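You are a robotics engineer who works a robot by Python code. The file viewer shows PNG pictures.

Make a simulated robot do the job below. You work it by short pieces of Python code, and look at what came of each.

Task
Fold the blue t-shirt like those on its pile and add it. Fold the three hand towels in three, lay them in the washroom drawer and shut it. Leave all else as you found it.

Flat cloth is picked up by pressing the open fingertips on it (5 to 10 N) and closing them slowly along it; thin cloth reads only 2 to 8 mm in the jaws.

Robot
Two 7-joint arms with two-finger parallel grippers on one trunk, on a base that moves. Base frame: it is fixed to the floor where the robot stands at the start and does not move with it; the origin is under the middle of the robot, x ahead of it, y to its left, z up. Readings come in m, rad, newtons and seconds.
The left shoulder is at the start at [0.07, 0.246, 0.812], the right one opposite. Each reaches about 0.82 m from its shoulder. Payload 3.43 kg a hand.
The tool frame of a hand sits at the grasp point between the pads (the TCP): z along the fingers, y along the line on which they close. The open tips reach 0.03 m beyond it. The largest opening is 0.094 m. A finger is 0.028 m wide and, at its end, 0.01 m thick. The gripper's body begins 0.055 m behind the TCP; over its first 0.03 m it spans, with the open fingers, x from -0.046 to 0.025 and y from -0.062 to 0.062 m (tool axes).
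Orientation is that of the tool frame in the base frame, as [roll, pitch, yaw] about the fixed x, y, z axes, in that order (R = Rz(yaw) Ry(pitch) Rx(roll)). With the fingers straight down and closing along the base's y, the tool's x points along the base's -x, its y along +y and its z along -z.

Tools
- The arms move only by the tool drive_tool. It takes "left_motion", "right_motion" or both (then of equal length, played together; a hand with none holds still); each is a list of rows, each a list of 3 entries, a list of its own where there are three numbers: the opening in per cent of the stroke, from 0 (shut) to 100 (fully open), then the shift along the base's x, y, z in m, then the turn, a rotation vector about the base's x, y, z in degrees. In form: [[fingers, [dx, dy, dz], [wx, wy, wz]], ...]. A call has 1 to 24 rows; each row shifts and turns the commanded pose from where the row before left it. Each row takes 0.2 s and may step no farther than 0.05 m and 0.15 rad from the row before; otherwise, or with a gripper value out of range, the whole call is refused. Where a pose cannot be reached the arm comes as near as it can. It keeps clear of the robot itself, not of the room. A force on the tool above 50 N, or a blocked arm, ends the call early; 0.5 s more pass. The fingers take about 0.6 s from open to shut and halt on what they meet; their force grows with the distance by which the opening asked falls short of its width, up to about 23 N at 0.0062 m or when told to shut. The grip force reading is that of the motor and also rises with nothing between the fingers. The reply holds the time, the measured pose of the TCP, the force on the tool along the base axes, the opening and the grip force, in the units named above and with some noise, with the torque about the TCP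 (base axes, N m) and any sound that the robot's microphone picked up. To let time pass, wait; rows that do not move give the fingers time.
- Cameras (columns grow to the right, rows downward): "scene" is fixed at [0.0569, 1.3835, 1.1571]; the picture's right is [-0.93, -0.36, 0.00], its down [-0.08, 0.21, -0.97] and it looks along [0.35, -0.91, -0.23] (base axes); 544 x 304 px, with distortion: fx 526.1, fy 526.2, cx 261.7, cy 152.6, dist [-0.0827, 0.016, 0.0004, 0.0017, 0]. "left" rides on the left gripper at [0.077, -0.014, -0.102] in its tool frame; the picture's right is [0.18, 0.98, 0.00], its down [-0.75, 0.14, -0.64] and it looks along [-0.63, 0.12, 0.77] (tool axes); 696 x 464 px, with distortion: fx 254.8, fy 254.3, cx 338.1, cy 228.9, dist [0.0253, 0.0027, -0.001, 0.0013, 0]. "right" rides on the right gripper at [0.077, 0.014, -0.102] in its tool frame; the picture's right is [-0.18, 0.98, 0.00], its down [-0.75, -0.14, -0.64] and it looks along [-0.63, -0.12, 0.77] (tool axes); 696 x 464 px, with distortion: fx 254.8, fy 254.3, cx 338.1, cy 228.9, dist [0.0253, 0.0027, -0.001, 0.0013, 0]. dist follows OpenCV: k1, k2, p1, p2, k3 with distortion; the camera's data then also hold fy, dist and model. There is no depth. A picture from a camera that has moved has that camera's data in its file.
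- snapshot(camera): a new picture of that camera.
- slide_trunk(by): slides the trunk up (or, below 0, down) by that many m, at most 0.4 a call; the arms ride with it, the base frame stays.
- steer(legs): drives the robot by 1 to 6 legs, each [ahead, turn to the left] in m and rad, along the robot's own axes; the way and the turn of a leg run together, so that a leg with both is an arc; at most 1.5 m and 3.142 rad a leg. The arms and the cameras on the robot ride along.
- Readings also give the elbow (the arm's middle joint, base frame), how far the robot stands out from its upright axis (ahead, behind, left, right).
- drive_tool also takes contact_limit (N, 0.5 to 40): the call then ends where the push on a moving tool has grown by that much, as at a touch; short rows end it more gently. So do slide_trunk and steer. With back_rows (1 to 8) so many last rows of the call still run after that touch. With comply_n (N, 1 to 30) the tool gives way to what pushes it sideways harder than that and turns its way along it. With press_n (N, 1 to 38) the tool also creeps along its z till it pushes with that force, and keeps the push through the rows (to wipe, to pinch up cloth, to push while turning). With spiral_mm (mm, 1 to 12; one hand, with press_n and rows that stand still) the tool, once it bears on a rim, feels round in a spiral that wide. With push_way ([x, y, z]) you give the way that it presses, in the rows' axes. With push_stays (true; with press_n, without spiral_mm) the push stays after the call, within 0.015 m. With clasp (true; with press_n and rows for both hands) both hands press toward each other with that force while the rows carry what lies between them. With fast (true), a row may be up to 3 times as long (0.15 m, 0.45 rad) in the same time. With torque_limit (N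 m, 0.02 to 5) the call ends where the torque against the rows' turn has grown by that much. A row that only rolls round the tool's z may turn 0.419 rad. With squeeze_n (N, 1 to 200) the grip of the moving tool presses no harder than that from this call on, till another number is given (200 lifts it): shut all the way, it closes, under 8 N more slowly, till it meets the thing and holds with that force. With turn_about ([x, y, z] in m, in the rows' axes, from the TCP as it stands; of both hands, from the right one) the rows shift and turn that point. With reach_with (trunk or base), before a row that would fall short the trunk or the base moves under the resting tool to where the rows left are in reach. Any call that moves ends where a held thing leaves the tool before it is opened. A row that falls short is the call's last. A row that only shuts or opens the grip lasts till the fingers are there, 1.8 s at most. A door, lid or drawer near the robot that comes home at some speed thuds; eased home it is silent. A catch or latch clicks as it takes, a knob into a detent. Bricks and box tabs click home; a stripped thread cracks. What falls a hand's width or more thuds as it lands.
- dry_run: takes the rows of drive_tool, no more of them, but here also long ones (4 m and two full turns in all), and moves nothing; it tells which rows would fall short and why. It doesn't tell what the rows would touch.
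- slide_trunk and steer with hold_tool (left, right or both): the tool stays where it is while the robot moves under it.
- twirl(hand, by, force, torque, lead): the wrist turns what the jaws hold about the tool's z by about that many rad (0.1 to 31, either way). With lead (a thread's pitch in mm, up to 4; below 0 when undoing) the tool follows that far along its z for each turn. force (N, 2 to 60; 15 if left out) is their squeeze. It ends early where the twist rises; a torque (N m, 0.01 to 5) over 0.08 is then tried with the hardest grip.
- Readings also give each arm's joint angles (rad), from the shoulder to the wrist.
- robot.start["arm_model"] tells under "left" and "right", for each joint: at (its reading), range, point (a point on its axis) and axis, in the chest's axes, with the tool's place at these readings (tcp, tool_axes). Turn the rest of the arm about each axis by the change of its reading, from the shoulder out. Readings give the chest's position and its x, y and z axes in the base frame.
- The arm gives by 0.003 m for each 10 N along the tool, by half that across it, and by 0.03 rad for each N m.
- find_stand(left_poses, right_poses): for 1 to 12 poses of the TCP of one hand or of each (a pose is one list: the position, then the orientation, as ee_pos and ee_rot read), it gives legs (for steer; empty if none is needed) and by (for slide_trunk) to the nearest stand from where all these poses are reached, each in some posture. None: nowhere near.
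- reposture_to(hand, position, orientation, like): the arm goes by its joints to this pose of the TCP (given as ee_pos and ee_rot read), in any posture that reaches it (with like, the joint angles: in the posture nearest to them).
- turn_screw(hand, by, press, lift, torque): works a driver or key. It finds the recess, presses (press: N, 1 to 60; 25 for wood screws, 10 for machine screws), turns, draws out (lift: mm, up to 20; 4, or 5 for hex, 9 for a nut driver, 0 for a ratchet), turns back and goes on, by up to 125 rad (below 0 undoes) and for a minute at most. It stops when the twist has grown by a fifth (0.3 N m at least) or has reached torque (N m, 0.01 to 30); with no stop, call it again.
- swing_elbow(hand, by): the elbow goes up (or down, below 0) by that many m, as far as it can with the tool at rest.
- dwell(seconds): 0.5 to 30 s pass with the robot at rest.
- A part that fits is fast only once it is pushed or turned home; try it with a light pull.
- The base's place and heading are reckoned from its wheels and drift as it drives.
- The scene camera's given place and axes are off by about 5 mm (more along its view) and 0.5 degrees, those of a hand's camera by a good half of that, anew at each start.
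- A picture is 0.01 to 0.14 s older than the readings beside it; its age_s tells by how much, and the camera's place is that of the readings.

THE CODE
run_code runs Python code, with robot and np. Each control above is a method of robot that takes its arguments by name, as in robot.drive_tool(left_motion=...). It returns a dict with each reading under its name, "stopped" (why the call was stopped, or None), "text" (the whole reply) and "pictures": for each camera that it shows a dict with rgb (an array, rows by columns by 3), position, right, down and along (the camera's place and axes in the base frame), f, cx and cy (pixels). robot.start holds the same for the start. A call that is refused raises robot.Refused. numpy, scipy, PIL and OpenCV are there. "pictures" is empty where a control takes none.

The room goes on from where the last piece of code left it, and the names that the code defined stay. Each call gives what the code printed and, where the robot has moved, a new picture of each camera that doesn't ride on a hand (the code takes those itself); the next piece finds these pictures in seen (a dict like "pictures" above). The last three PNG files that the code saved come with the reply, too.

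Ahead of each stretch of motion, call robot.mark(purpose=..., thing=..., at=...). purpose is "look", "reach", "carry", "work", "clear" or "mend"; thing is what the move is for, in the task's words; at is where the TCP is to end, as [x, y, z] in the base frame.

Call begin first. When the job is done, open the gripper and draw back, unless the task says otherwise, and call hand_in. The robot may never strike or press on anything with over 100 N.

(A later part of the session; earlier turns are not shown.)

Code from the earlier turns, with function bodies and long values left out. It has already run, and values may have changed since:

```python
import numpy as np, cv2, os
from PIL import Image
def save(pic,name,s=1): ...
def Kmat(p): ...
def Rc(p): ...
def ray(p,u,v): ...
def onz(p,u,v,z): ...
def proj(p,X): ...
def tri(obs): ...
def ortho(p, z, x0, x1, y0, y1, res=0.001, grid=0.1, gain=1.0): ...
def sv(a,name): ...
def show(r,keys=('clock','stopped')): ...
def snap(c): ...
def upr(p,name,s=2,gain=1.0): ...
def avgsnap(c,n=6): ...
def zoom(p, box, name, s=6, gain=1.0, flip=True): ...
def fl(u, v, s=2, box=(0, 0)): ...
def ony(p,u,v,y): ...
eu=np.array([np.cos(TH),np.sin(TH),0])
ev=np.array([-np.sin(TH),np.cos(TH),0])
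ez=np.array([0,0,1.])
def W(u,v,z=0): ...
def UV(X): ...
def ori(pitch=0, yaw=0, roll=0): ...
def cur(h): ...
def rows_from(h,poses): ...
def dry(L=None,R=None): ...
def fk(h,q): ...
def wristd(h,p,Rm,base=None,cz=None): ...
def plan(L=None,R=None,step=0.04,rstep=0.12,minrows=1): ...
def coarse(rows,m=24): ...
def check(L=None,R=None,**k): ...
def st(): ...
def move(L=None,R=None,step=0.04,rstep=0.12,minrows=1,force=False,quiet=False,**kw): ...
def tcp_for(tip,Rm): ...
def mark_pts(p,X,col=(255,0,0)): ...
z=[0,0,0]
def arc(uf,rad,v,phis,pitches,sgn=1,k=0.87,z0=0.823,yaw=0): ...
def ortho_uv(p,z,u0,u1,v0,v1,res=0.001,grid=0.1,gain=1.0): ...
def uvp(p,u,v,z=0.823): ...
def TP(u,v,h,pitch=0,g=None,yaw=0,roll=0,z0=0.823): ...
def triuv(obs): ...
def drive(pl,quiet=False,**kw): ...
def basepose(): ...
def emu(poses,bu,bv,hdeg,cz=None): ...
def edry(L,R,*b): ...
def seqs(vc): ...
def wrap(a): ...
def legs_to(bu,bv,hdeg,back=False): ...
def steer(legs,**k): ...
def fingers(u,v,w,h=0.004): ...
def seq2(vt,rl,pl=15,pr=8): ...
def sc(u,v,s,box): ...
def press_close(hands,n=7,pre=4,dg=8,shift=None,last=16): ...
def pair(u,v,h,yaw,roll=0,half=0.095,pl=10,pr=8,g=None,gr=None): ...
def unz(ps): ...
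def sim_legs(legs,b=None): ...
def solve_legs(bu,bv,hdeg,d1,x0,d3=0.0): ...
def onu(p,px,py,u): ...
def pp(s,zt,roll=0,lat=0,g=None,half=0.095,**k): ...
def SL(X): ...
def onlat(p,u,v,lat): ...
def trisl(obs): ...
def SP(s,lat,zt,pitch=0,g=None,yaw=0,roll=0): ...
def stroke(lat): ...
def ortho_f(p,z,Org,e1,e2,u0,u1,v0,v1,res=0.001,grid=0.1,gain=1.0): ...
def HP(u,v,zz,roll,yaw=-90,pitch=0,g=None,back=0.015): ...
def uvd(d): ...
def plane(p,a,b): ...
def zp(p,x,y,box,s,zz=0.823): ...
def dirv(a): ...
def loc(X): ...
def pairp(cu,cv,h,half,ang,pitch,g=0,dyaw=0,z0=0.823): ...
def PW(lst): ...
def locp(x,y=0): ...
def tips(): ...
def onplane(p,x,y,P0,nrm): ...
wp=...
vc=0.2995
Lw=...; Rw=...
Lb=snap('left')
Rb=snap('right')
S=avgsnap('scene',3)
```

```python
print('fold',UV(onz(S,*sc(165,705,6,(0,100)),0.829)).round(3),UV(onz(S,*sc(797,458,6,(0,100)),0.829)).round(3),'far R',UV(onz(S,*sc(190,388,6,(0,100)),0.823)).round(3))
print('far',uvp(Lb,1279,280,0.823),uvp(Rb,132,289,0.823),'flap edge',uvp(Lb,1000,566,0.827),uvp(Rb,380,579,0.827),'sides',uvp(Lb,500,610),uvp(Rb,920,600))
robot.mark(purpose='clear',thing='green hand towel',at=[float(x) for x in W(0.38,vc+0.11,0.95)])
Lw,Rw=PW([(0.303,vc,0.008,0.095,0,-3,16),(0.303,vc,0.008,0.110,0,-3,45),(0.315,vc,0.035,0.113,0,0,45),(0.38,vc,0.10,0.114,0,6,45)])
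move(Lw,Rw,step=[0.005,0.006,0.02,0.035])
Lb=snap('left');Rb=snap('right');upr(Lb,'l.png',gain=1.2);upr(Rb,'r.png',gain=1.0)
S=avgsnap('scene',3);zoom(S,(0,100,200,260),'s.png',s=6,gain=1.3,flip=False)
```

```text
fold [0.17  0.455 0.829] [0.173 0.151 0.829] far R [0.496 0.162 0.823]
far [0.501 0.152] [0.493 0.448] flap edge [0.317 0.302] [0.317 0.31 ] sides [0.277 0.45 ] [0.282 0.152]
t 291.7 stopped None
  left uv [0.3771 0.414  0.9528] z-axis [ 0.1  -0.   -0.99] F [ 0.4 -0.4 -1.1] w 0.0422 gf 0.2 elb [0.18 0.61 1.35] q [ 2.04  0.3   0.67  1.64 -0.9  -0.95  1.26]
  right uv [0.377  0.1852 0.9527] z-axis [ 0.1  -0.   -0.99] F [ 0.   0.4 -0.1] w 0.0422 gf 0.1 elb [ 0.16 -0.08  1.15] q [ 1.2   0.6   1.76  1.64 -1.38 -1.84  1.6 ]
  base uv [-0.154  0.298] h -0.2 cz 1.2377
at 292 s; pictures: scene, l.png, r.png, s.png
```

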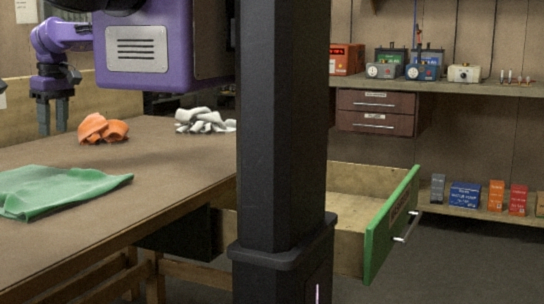

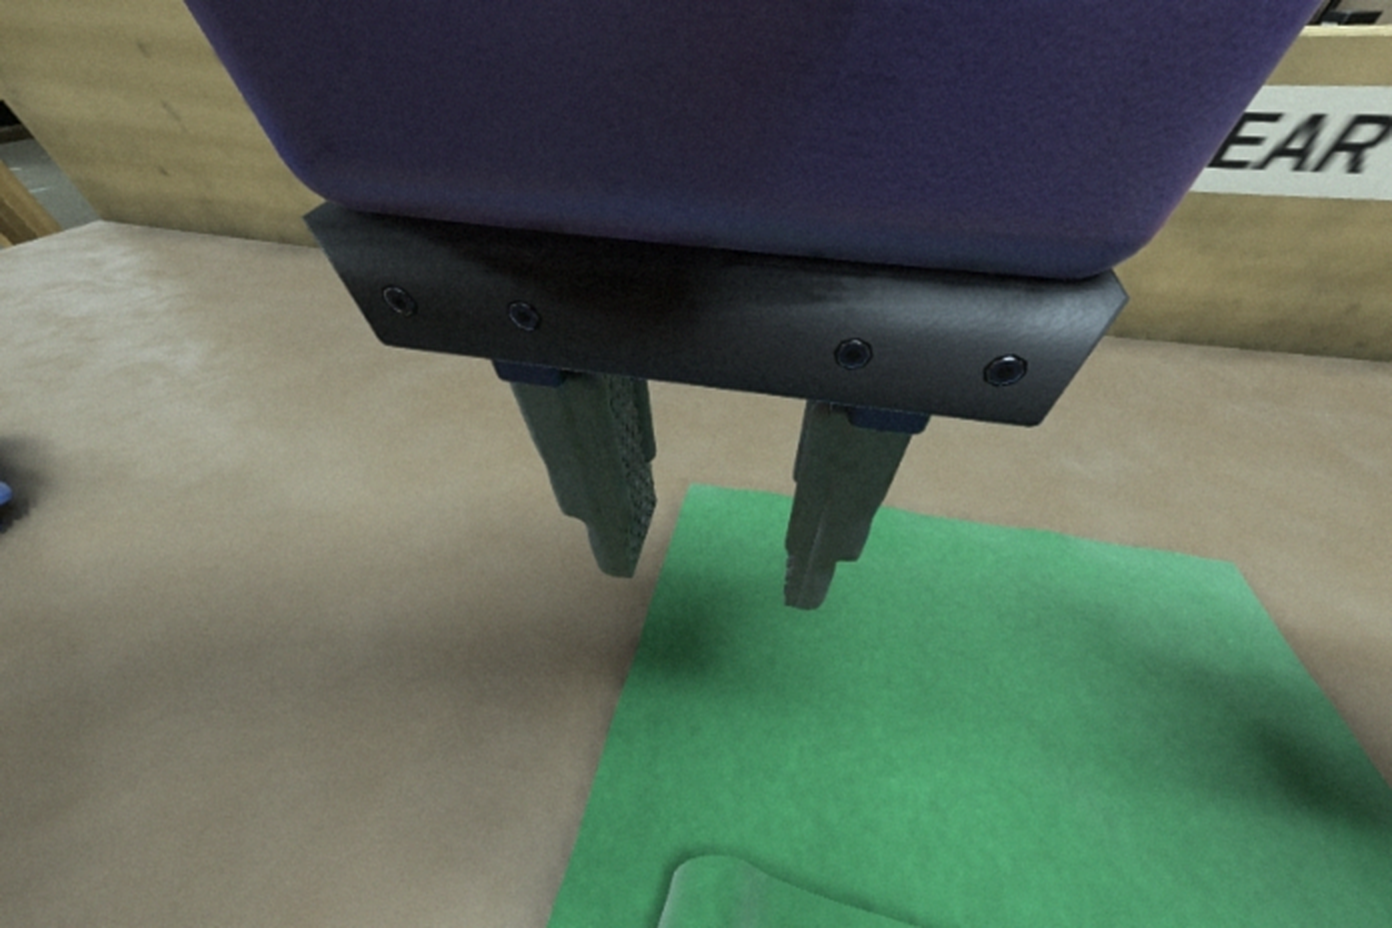

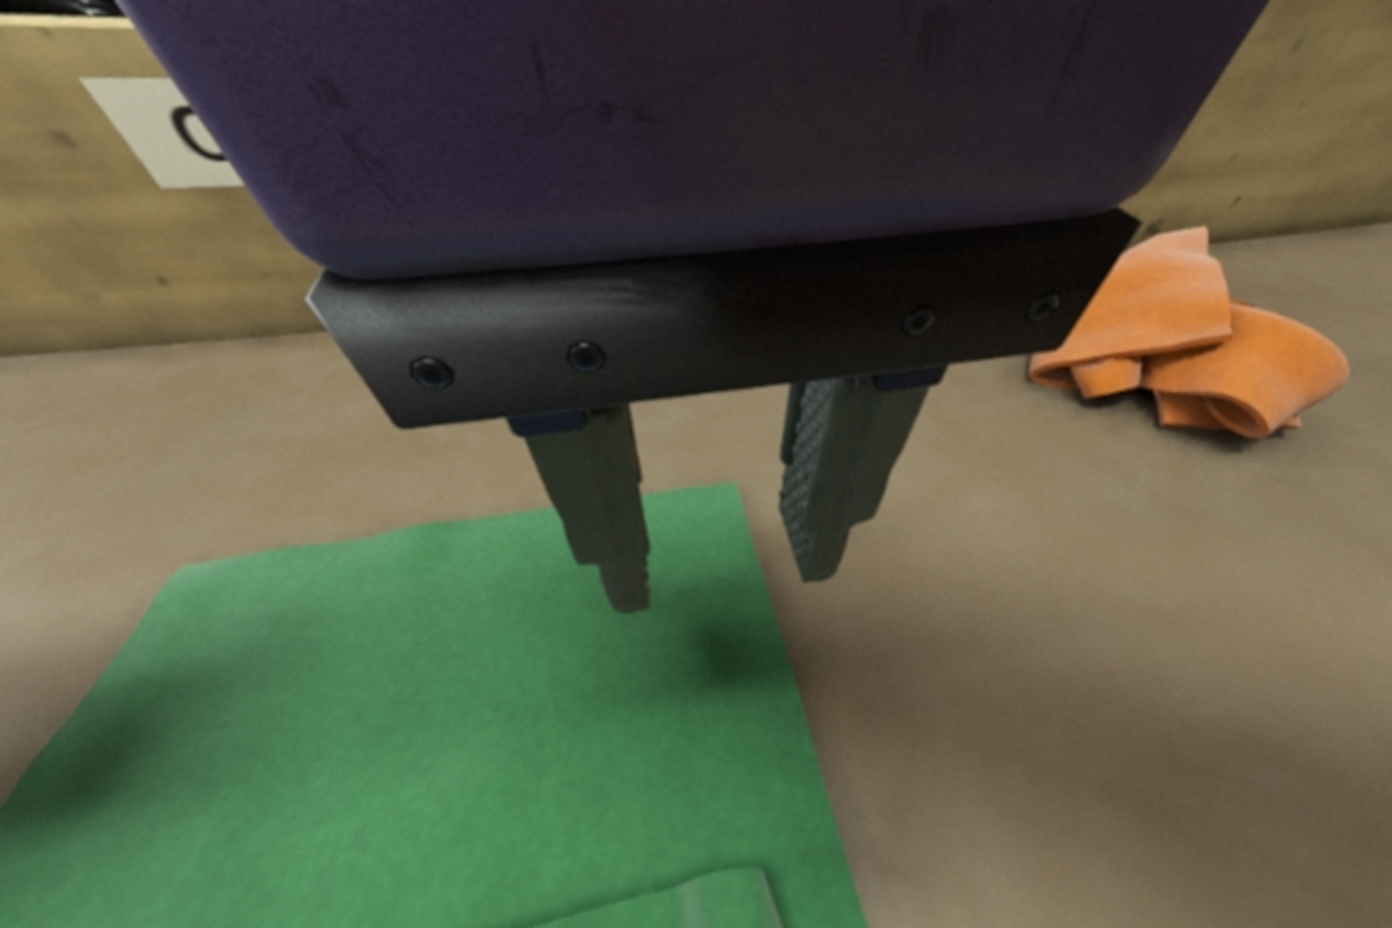

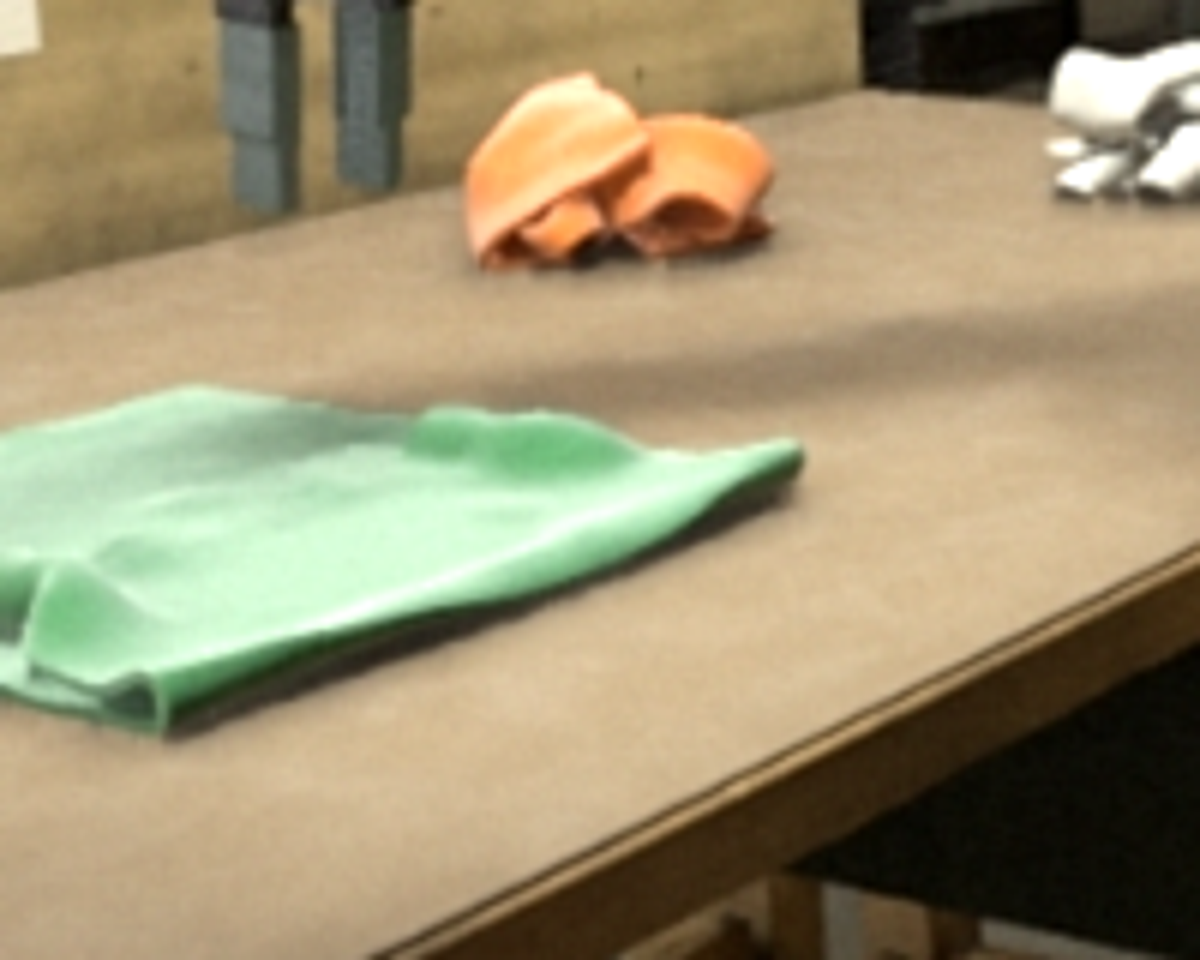

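```python
Lb=avgsnap('left',6);Rb=avgsnap('right',6);S=avgsnap('scene',10)
def enh(p,box,name,s=8,flip=True,lo=2,hi=99):
    a=(p['rgb'][::-1,::-1] if flip else p['rgb']).astype(float)[box[1]:box[3],box[0]:box[2]]
    g=a.mean(2);l,h=np.percentile(g,[lo,hi]);a=np.clip((a-0.6*l)/(h-0.6*l)*215,0,255).astype(np.uint8)
    Image.fromarray(a).resize((a.shape[1]*s,a.shape[0]*s),Image.BICUBIC).save(name)
enh(Lb,(260,400,420,464),'l.png');enh(Rb,(290,400,450,464),'r.png');enh(S,(0,155,140,230),'s.png',s=10,flip=False)
print(uvp(Lb,660,925,0.827),uvp(Lb,680,865,0.835),uvp(Lb,720,857,0.842),uvp(Lb,780,880,0.83),uvp(Lb,550,925))
print(uvp(Rb,782,925,0.827),uvp(Rb,762,870,0.83),uvp(Rb,720,870,0.84),uvp(Rb,680,885,0.83),uvp(Rb,865,925))
print('far',uvp(Lb,690,485),uvp(Lb,1235,562),uvp(Rb,738,484),uvp(Rb,178,568))
```

```text
[0.303 0.414] [0.318 0.411] [0.321 0.398] [0.321 0.378] [0.297 0.449]
[0.303 0.179] [0.317 0.183] [0.318 0.196] [0.318 0.21 ] [0.299 0.153]
far [0.497 0.448] [0.503 0.152] [0.497 0.151] [0.497 0.447]
at 292 s; pictures: l.png, r.png, s.png
```

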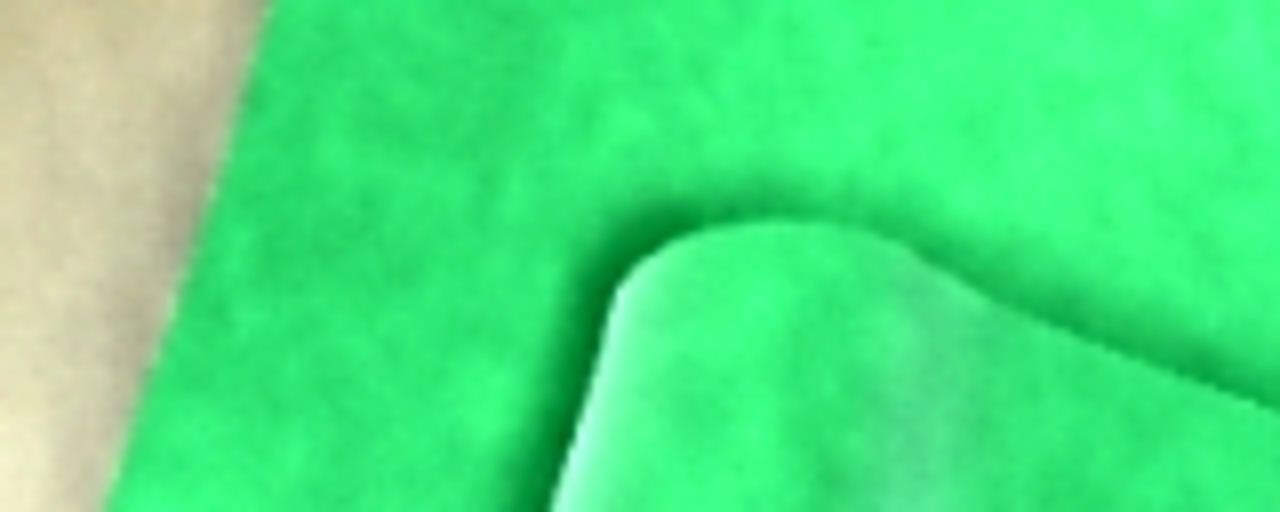

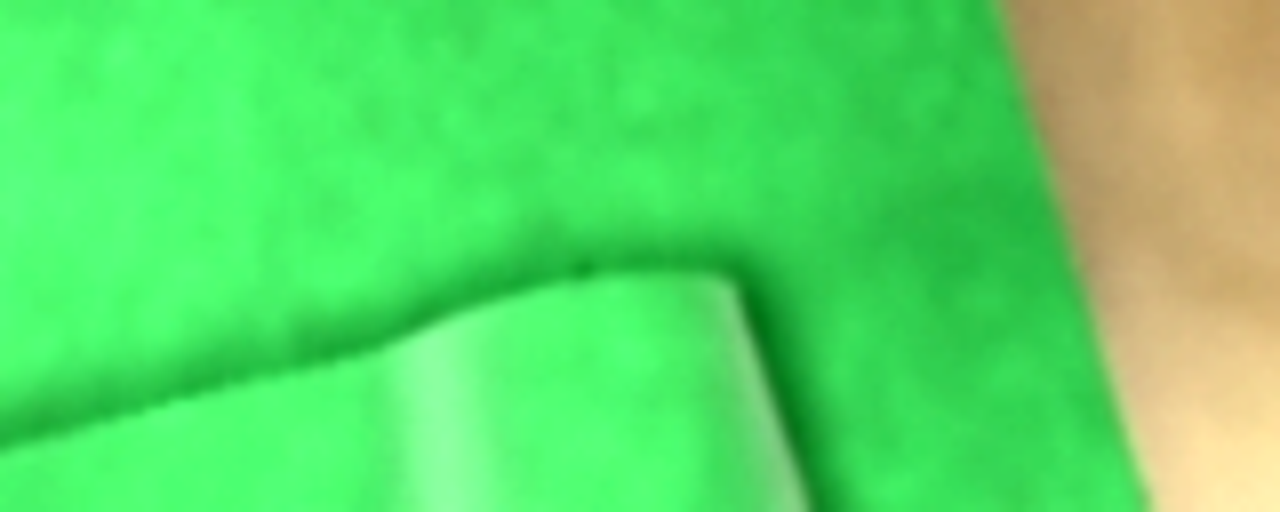

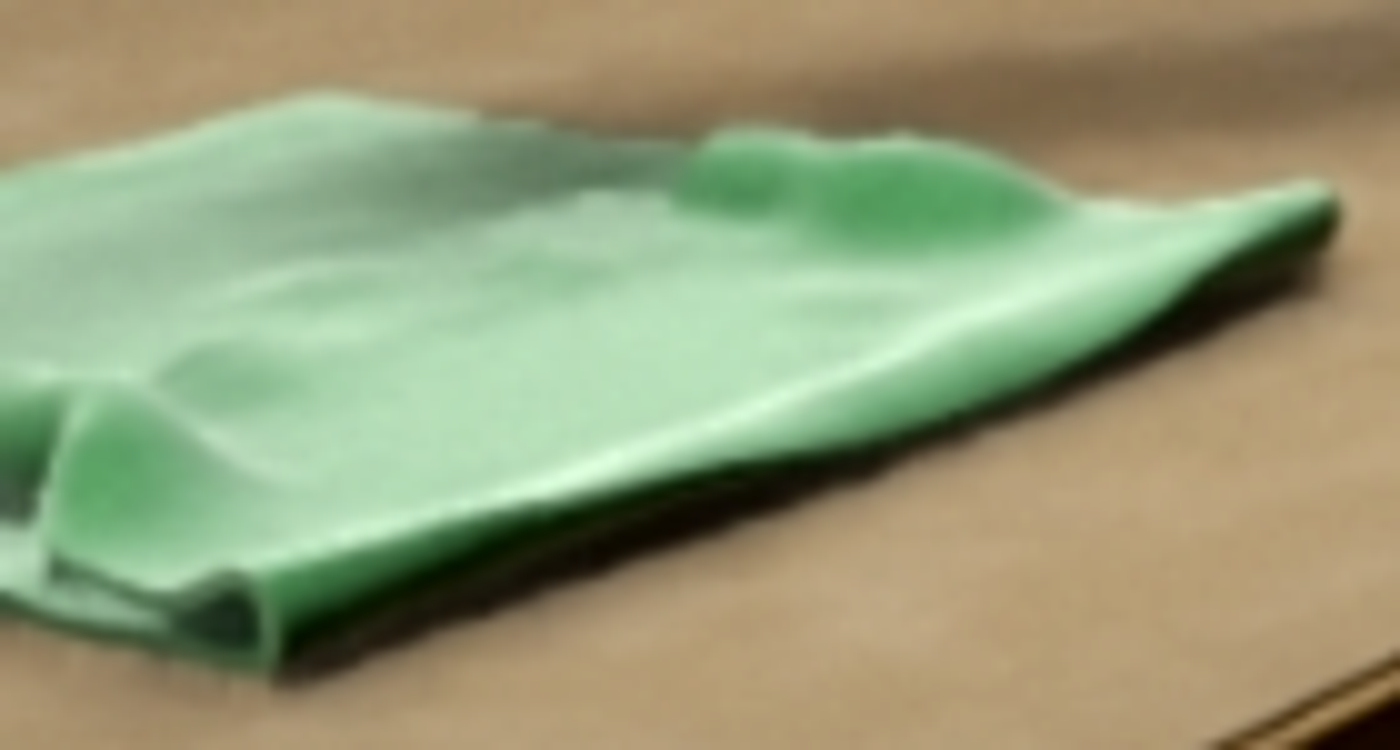

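```python
robot.mark(purpose='mend',thing='green hand towel corners',at=[float(x) for x in W(0.303,0.435,0.858)])
Lw=[TP(0.32,0.417,0.05,0,0),TP(0.303,0.413,0.027,0,0),TP(0.303,0.397,0.009,0,0)]
Rw=[TP(0.32,0.178,0.05,0,0),TP(0.303,0.181,0.027,0,0),TP(0.303,0.198,0.009,0,0)]
move(Lw,Rw,step=[0.03,0.015,0.01])
Lb=snap('left');Rb=snap('right');upr(Lb,'l.png',gain=1.2);upr(Rb,'r.png',gain=1.0)
```

```text
t 293.7 stopped None
  left uv [0.3018 0.3967 0.8618] z-axis [-0.  0. -1.] F [0.  0.2 1.9] w 0.0 gf 16.6 elb [0.2  0.59 1.31] q [ 1.9   0.2   0.6   1.72 -1.02 -0.78  1.38]
  right uv [0.3019 0.198  0.8628] z-axis [ 0.  0. -1.] F [ 0.3 -0.7  2.4] w 0.0 gf 17.6 elb [ 0.14 -0.09  1.11] q [ 1.03  0.61  1.68  1.73 -1.51 -1.73  1.65]
  base uv [-0.154  0.298] h -0.2 cz 1.2371
at 294 s; pictures: scene, l.png, r.png
```

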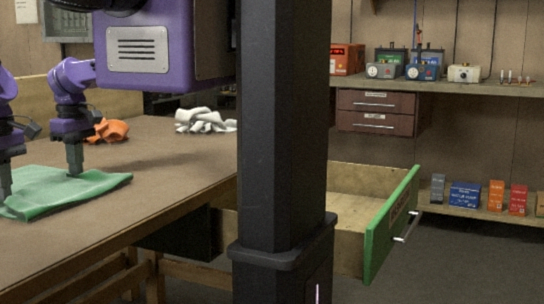

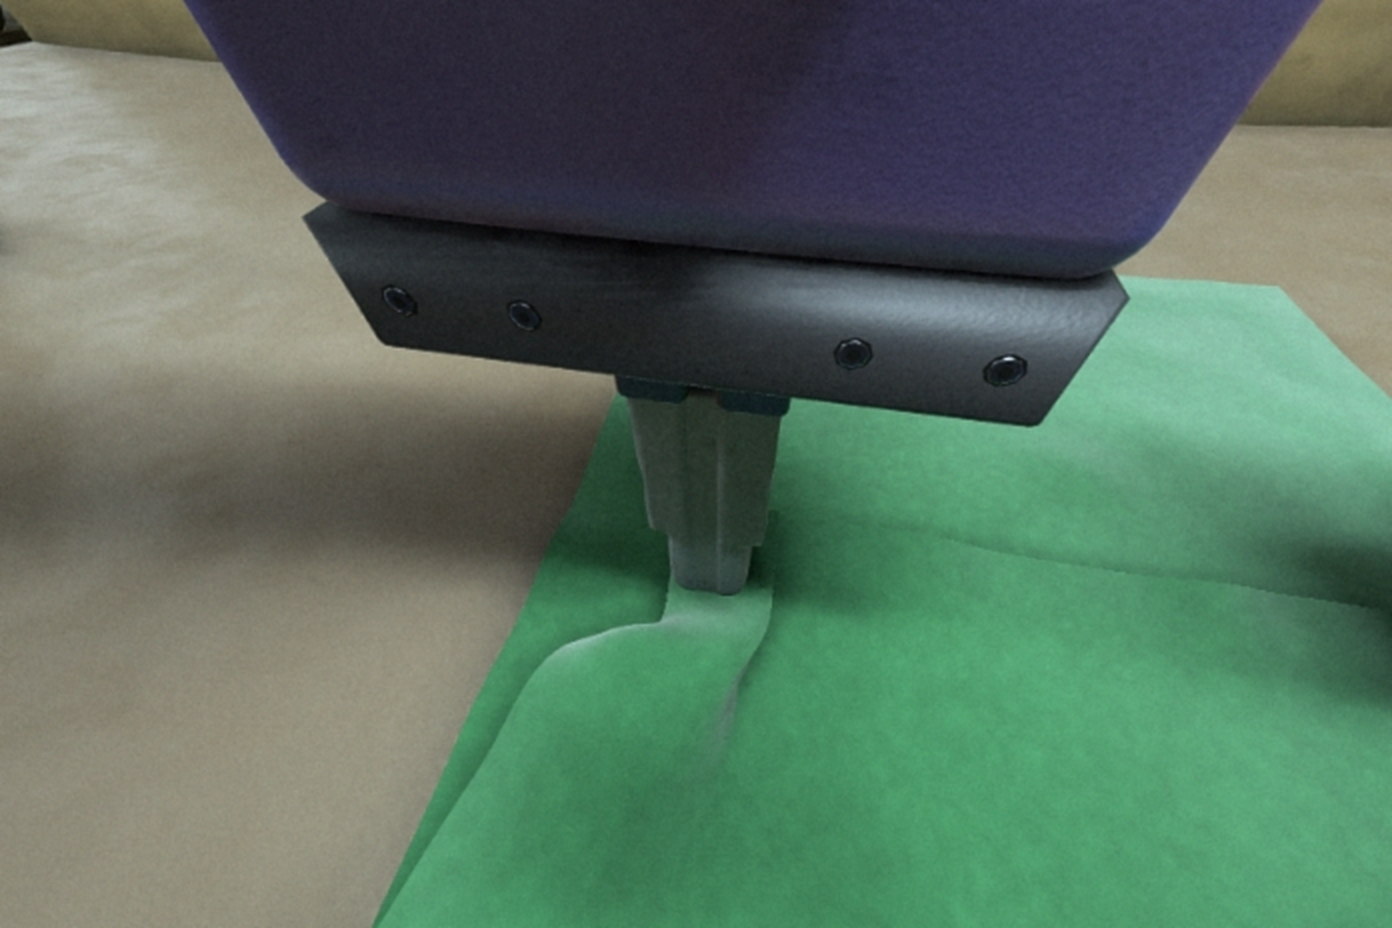

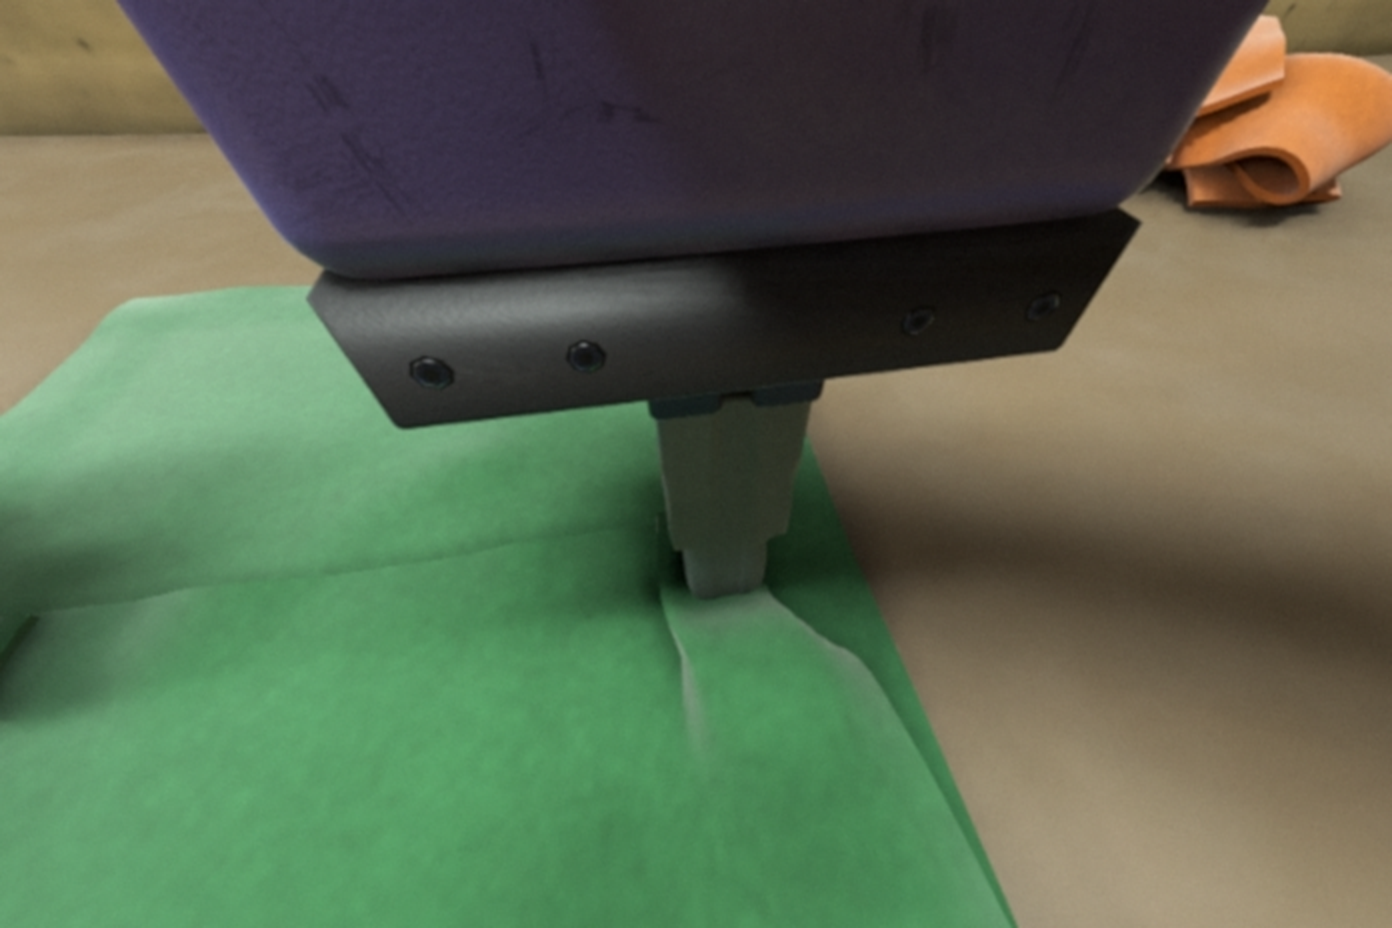

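```python
def vec(du=0,dv=0,dz=0): return [float(x) for x in du*eu+dv*ev+dz*ez]
r=drive({'left':[[0,vec(0,0.0075),z]]*5,'right':[[0,vec(0,-0.007),z]]*5},press_n=1.8,push_way=[0,0,-1])
Lb=snap('left');Rb=snap('right');upr(Lb,'l.png',gain=1.2);upr(Rb,'r.png',gain=1.0)
```

```text
t 295.3 stopped None
  left uv [0.3019 0.4341 0.8603] z-axis [-0.  0. -1.] F [ 0.4 -0.4 -0.3] w 0.0 gf 16.5 elb [0.19 0.61 1.31] q [ 1.93  0.28  0.55  1.77 -1.05 -0.75  1.32]
  right uv [0.3026 0.1628 0.8611] z-axis [ 0.  0. -1.] F [0.6 0.2 0.4] w 0.0 gf 18.2 elb [ 0.12 -0.11  1.12] q [ 1.03  0.72  1.68  1.78 -1.51 -1.69  1.58]
  base uv [-0.154  0.298] h -0.2 cz 1.237
at 295 s; pictures: scene, l.png, r.png
```

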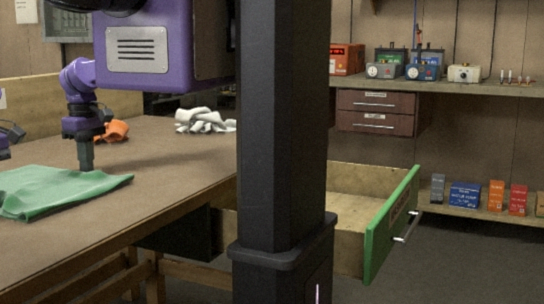

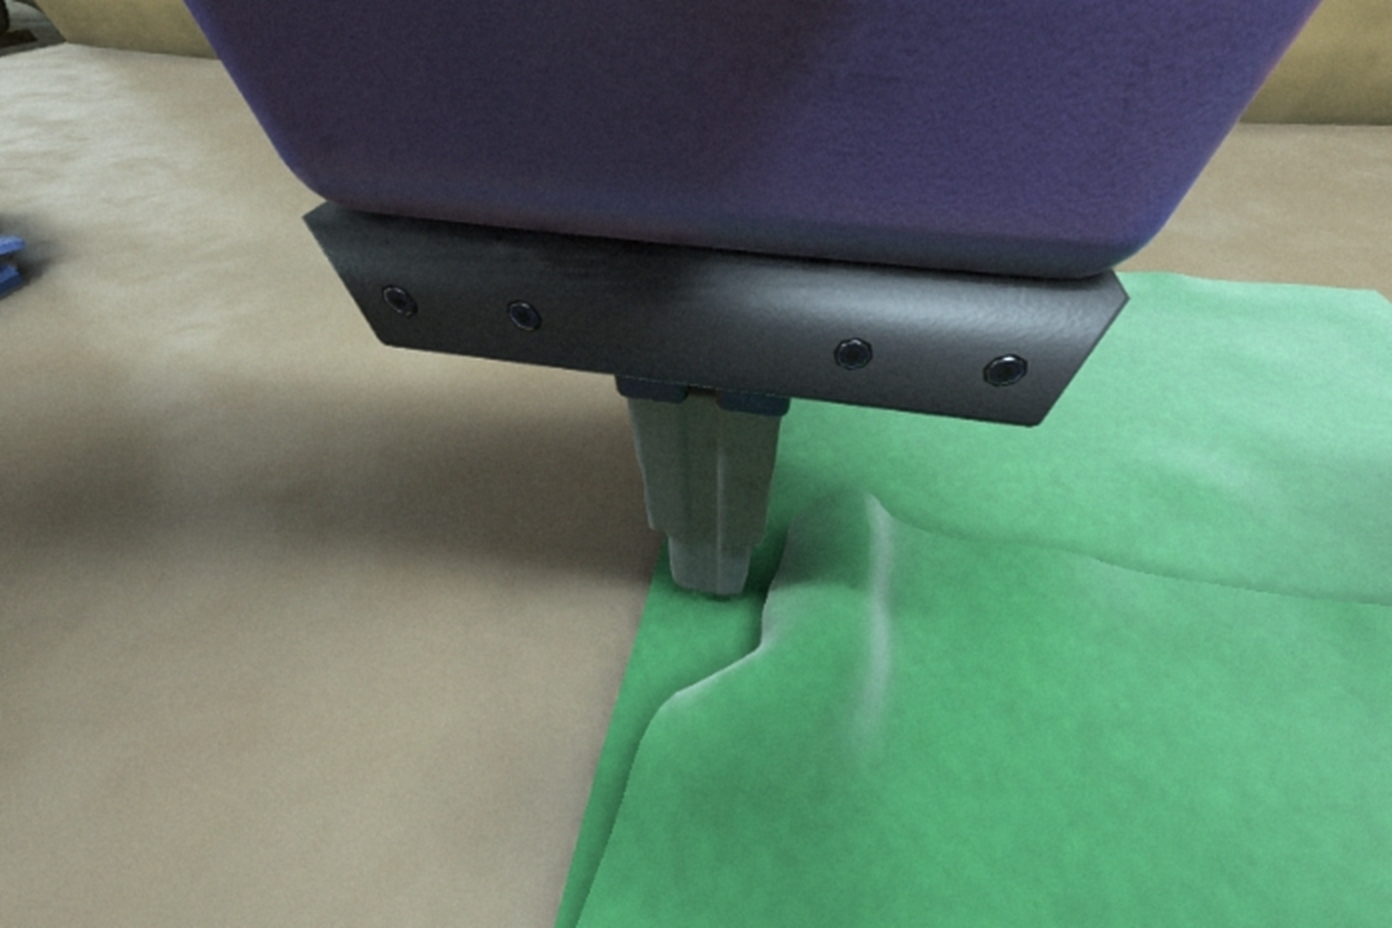

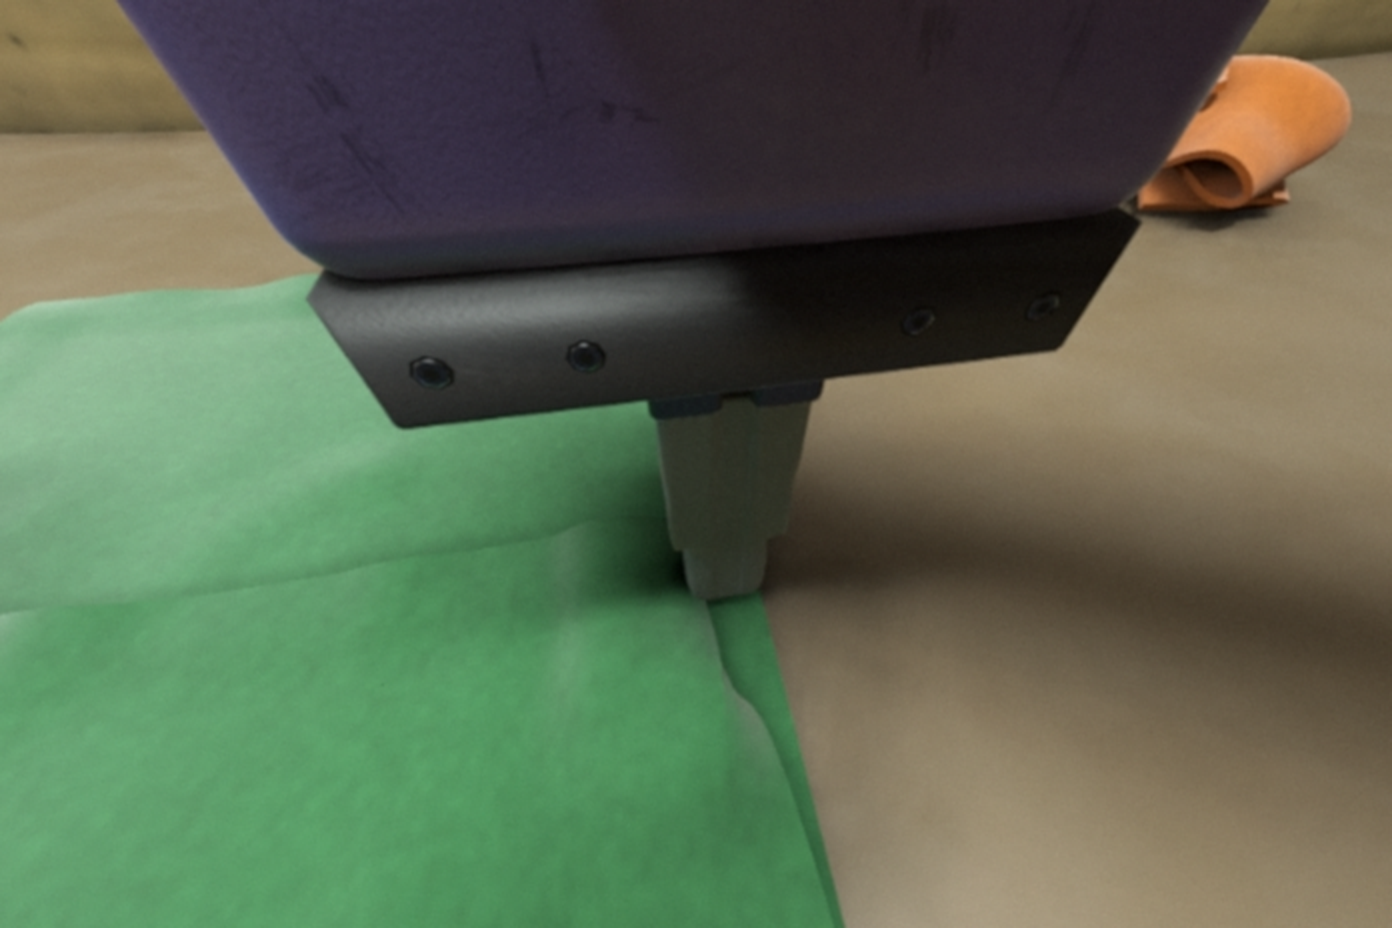

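```python
Lw=[TP(0.303,0.428,0.030,0,0),TP(0.303,0.412,0.024,0,0),TP(0.303,0.403,0.008,0,0),TP(0.303,0.415,0.0045,0,0),TP(0.303,0.436,0.0035,0,0)]
Rw=[TP(0.305,0.163,0.03,0,0),TP(0.32,0.166,0.045,2,10),TP(0.35,0.17,0.055,4,20),TP(0.38,0.173,0.06,6,30),TP(0.41,0.175,0.06,8,32)]
move(Lw,Rw,step=[0.02,0.02,0.018,0.016,0.010])
Lb=snap('left');Rb=snap('right');upr(Lb,'l.png',gain=1.2);upr(Rb,'r.png',gain=1.0)
```

```text
t 297.6 stopped None
  left uv [0.3033 0.4347 0.8592] z-axis [ 0.   -0.01 -1.  ] F [ 0.3 -2.2  4.8] w 0.0 gf 16.2 elb [0.19 0.61 1.31] q [ 1.93  0.28  0.54  1.76 -1.07 -0.73  1.32]
  right uv [0.4051 0.175  0.9127] z-axis [ 0.13 -0.01 -0.99] F [ 0.2  0.3 -0.3] w 0.0285 gf 0.1 elb [ 0.16 -0.07  1.14] q [ 1.15  0.55  1.75  1.5  -1.51 -1.71  1.46]
  base uv [-0.154  0.298] h -0.2 cz 1.2378
at 298 s; pictures: scene, l.png, r.png
```

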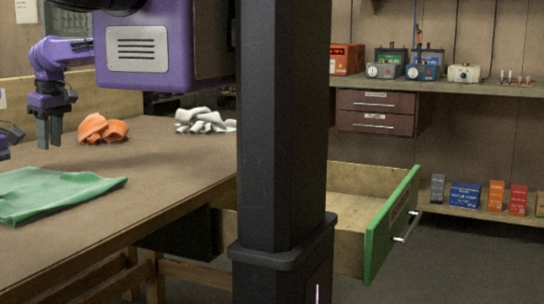

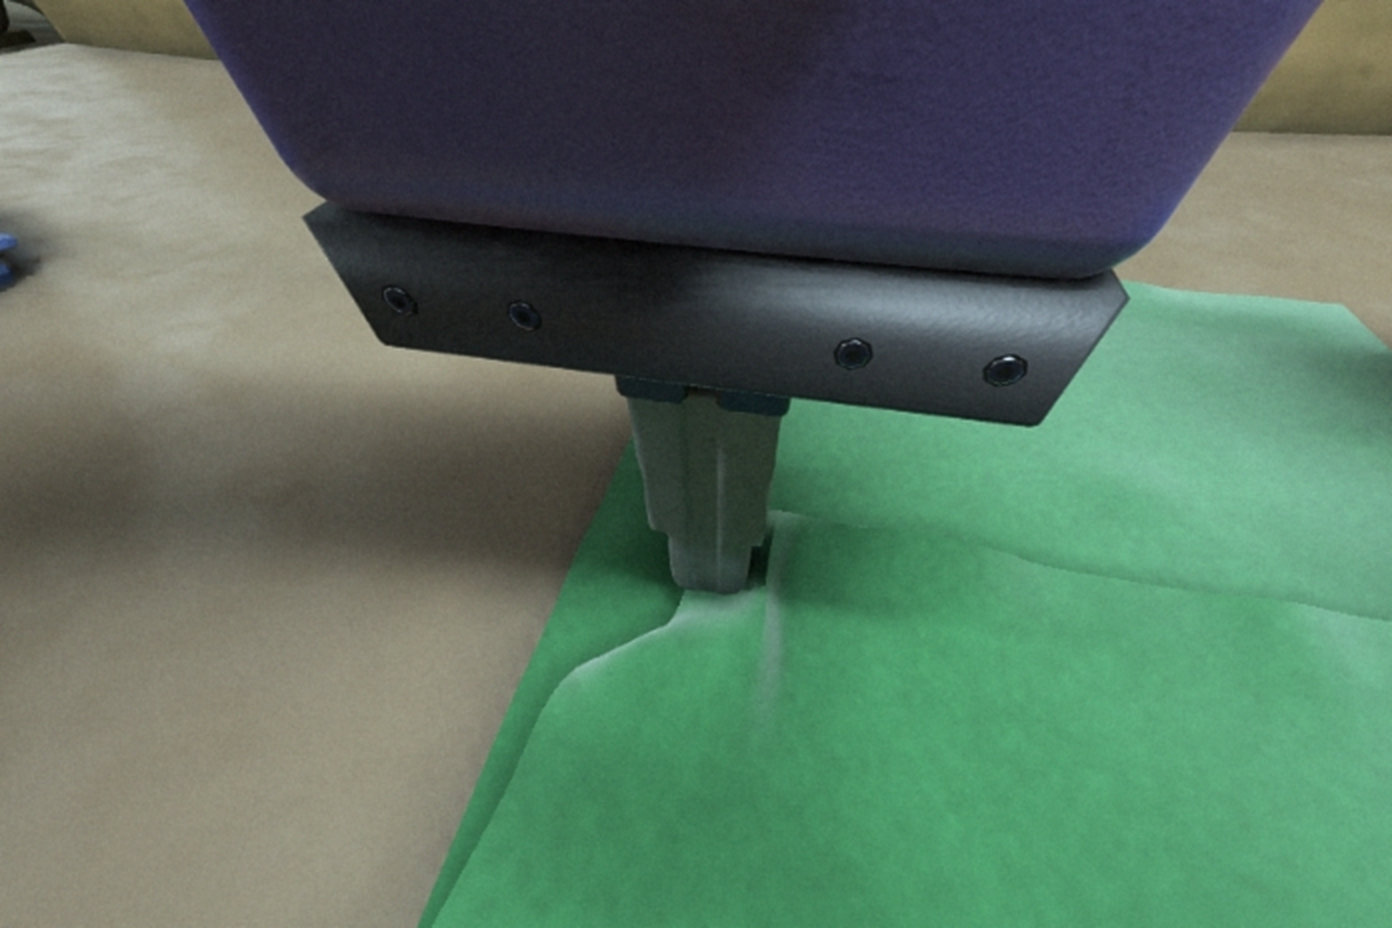

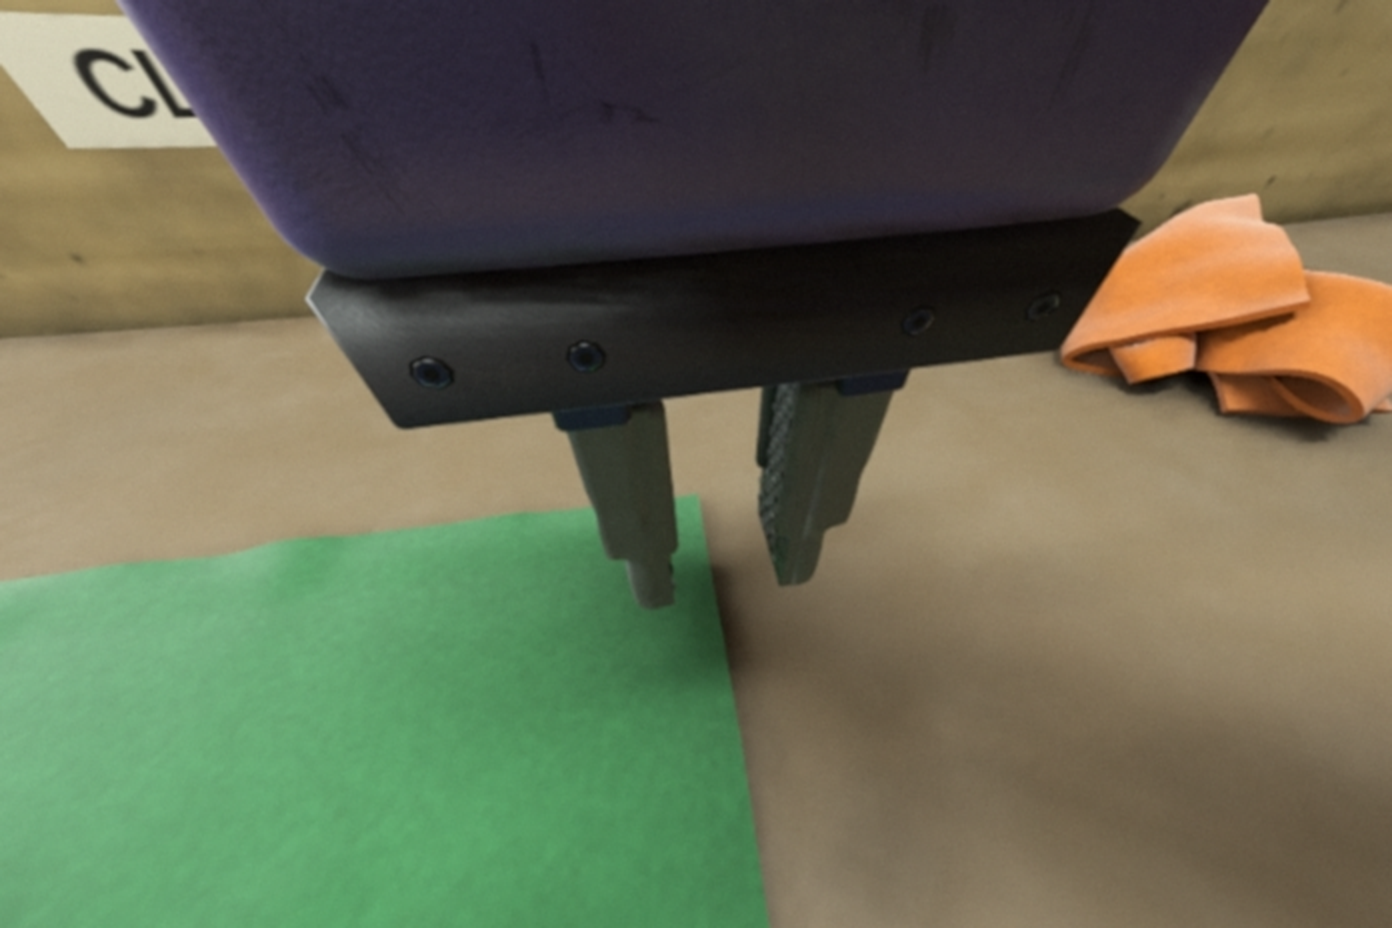

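```python
robot.mark(purpose='reach',thing='green hand towel',at=[float(x) for x in W(0.49,0.45,0.853)])
move([TP(0.303,0.437,0.03,0,0),TP(0.345,0.455,0.085,4,32)],None,step=0.03)
Lb=avgsnap('left',4);Rb=snap('right');upr(Lb,'l.png',gain=1.2)
S=avgsnap('scene',8);enh(S,(0,155,140,235),'s.png',s=10,flip=False)
```

```text
t 298.9 stopped None
  left uv [0.3428 0.4568 0.9361] z-axis [ 0.07  0.01 -1.  ] F [ 0.4  0.4 -0.8] w 0.03 gf 0.1 elb [0.17 0.64 1.36] q [ 2.1   0.38  0.57  1.79 -0.95 -0.87  1.24]
  right uv [0.4057 0.1747 0.9125] z-axis [ 0.13 -0.01 -0.99] F [0.2 0.2 0.1] w 0.0285 gf 0.2 elb [ 0.16 -0.07  1.14] q [ 1.15  0.55  1.75  1.5  -1.51 -1.71  1.46]
  base uv [-0.154  0.298] h -0.2 cz 1.2369
at 299 s; pictures: scene, l.png, s.png
```

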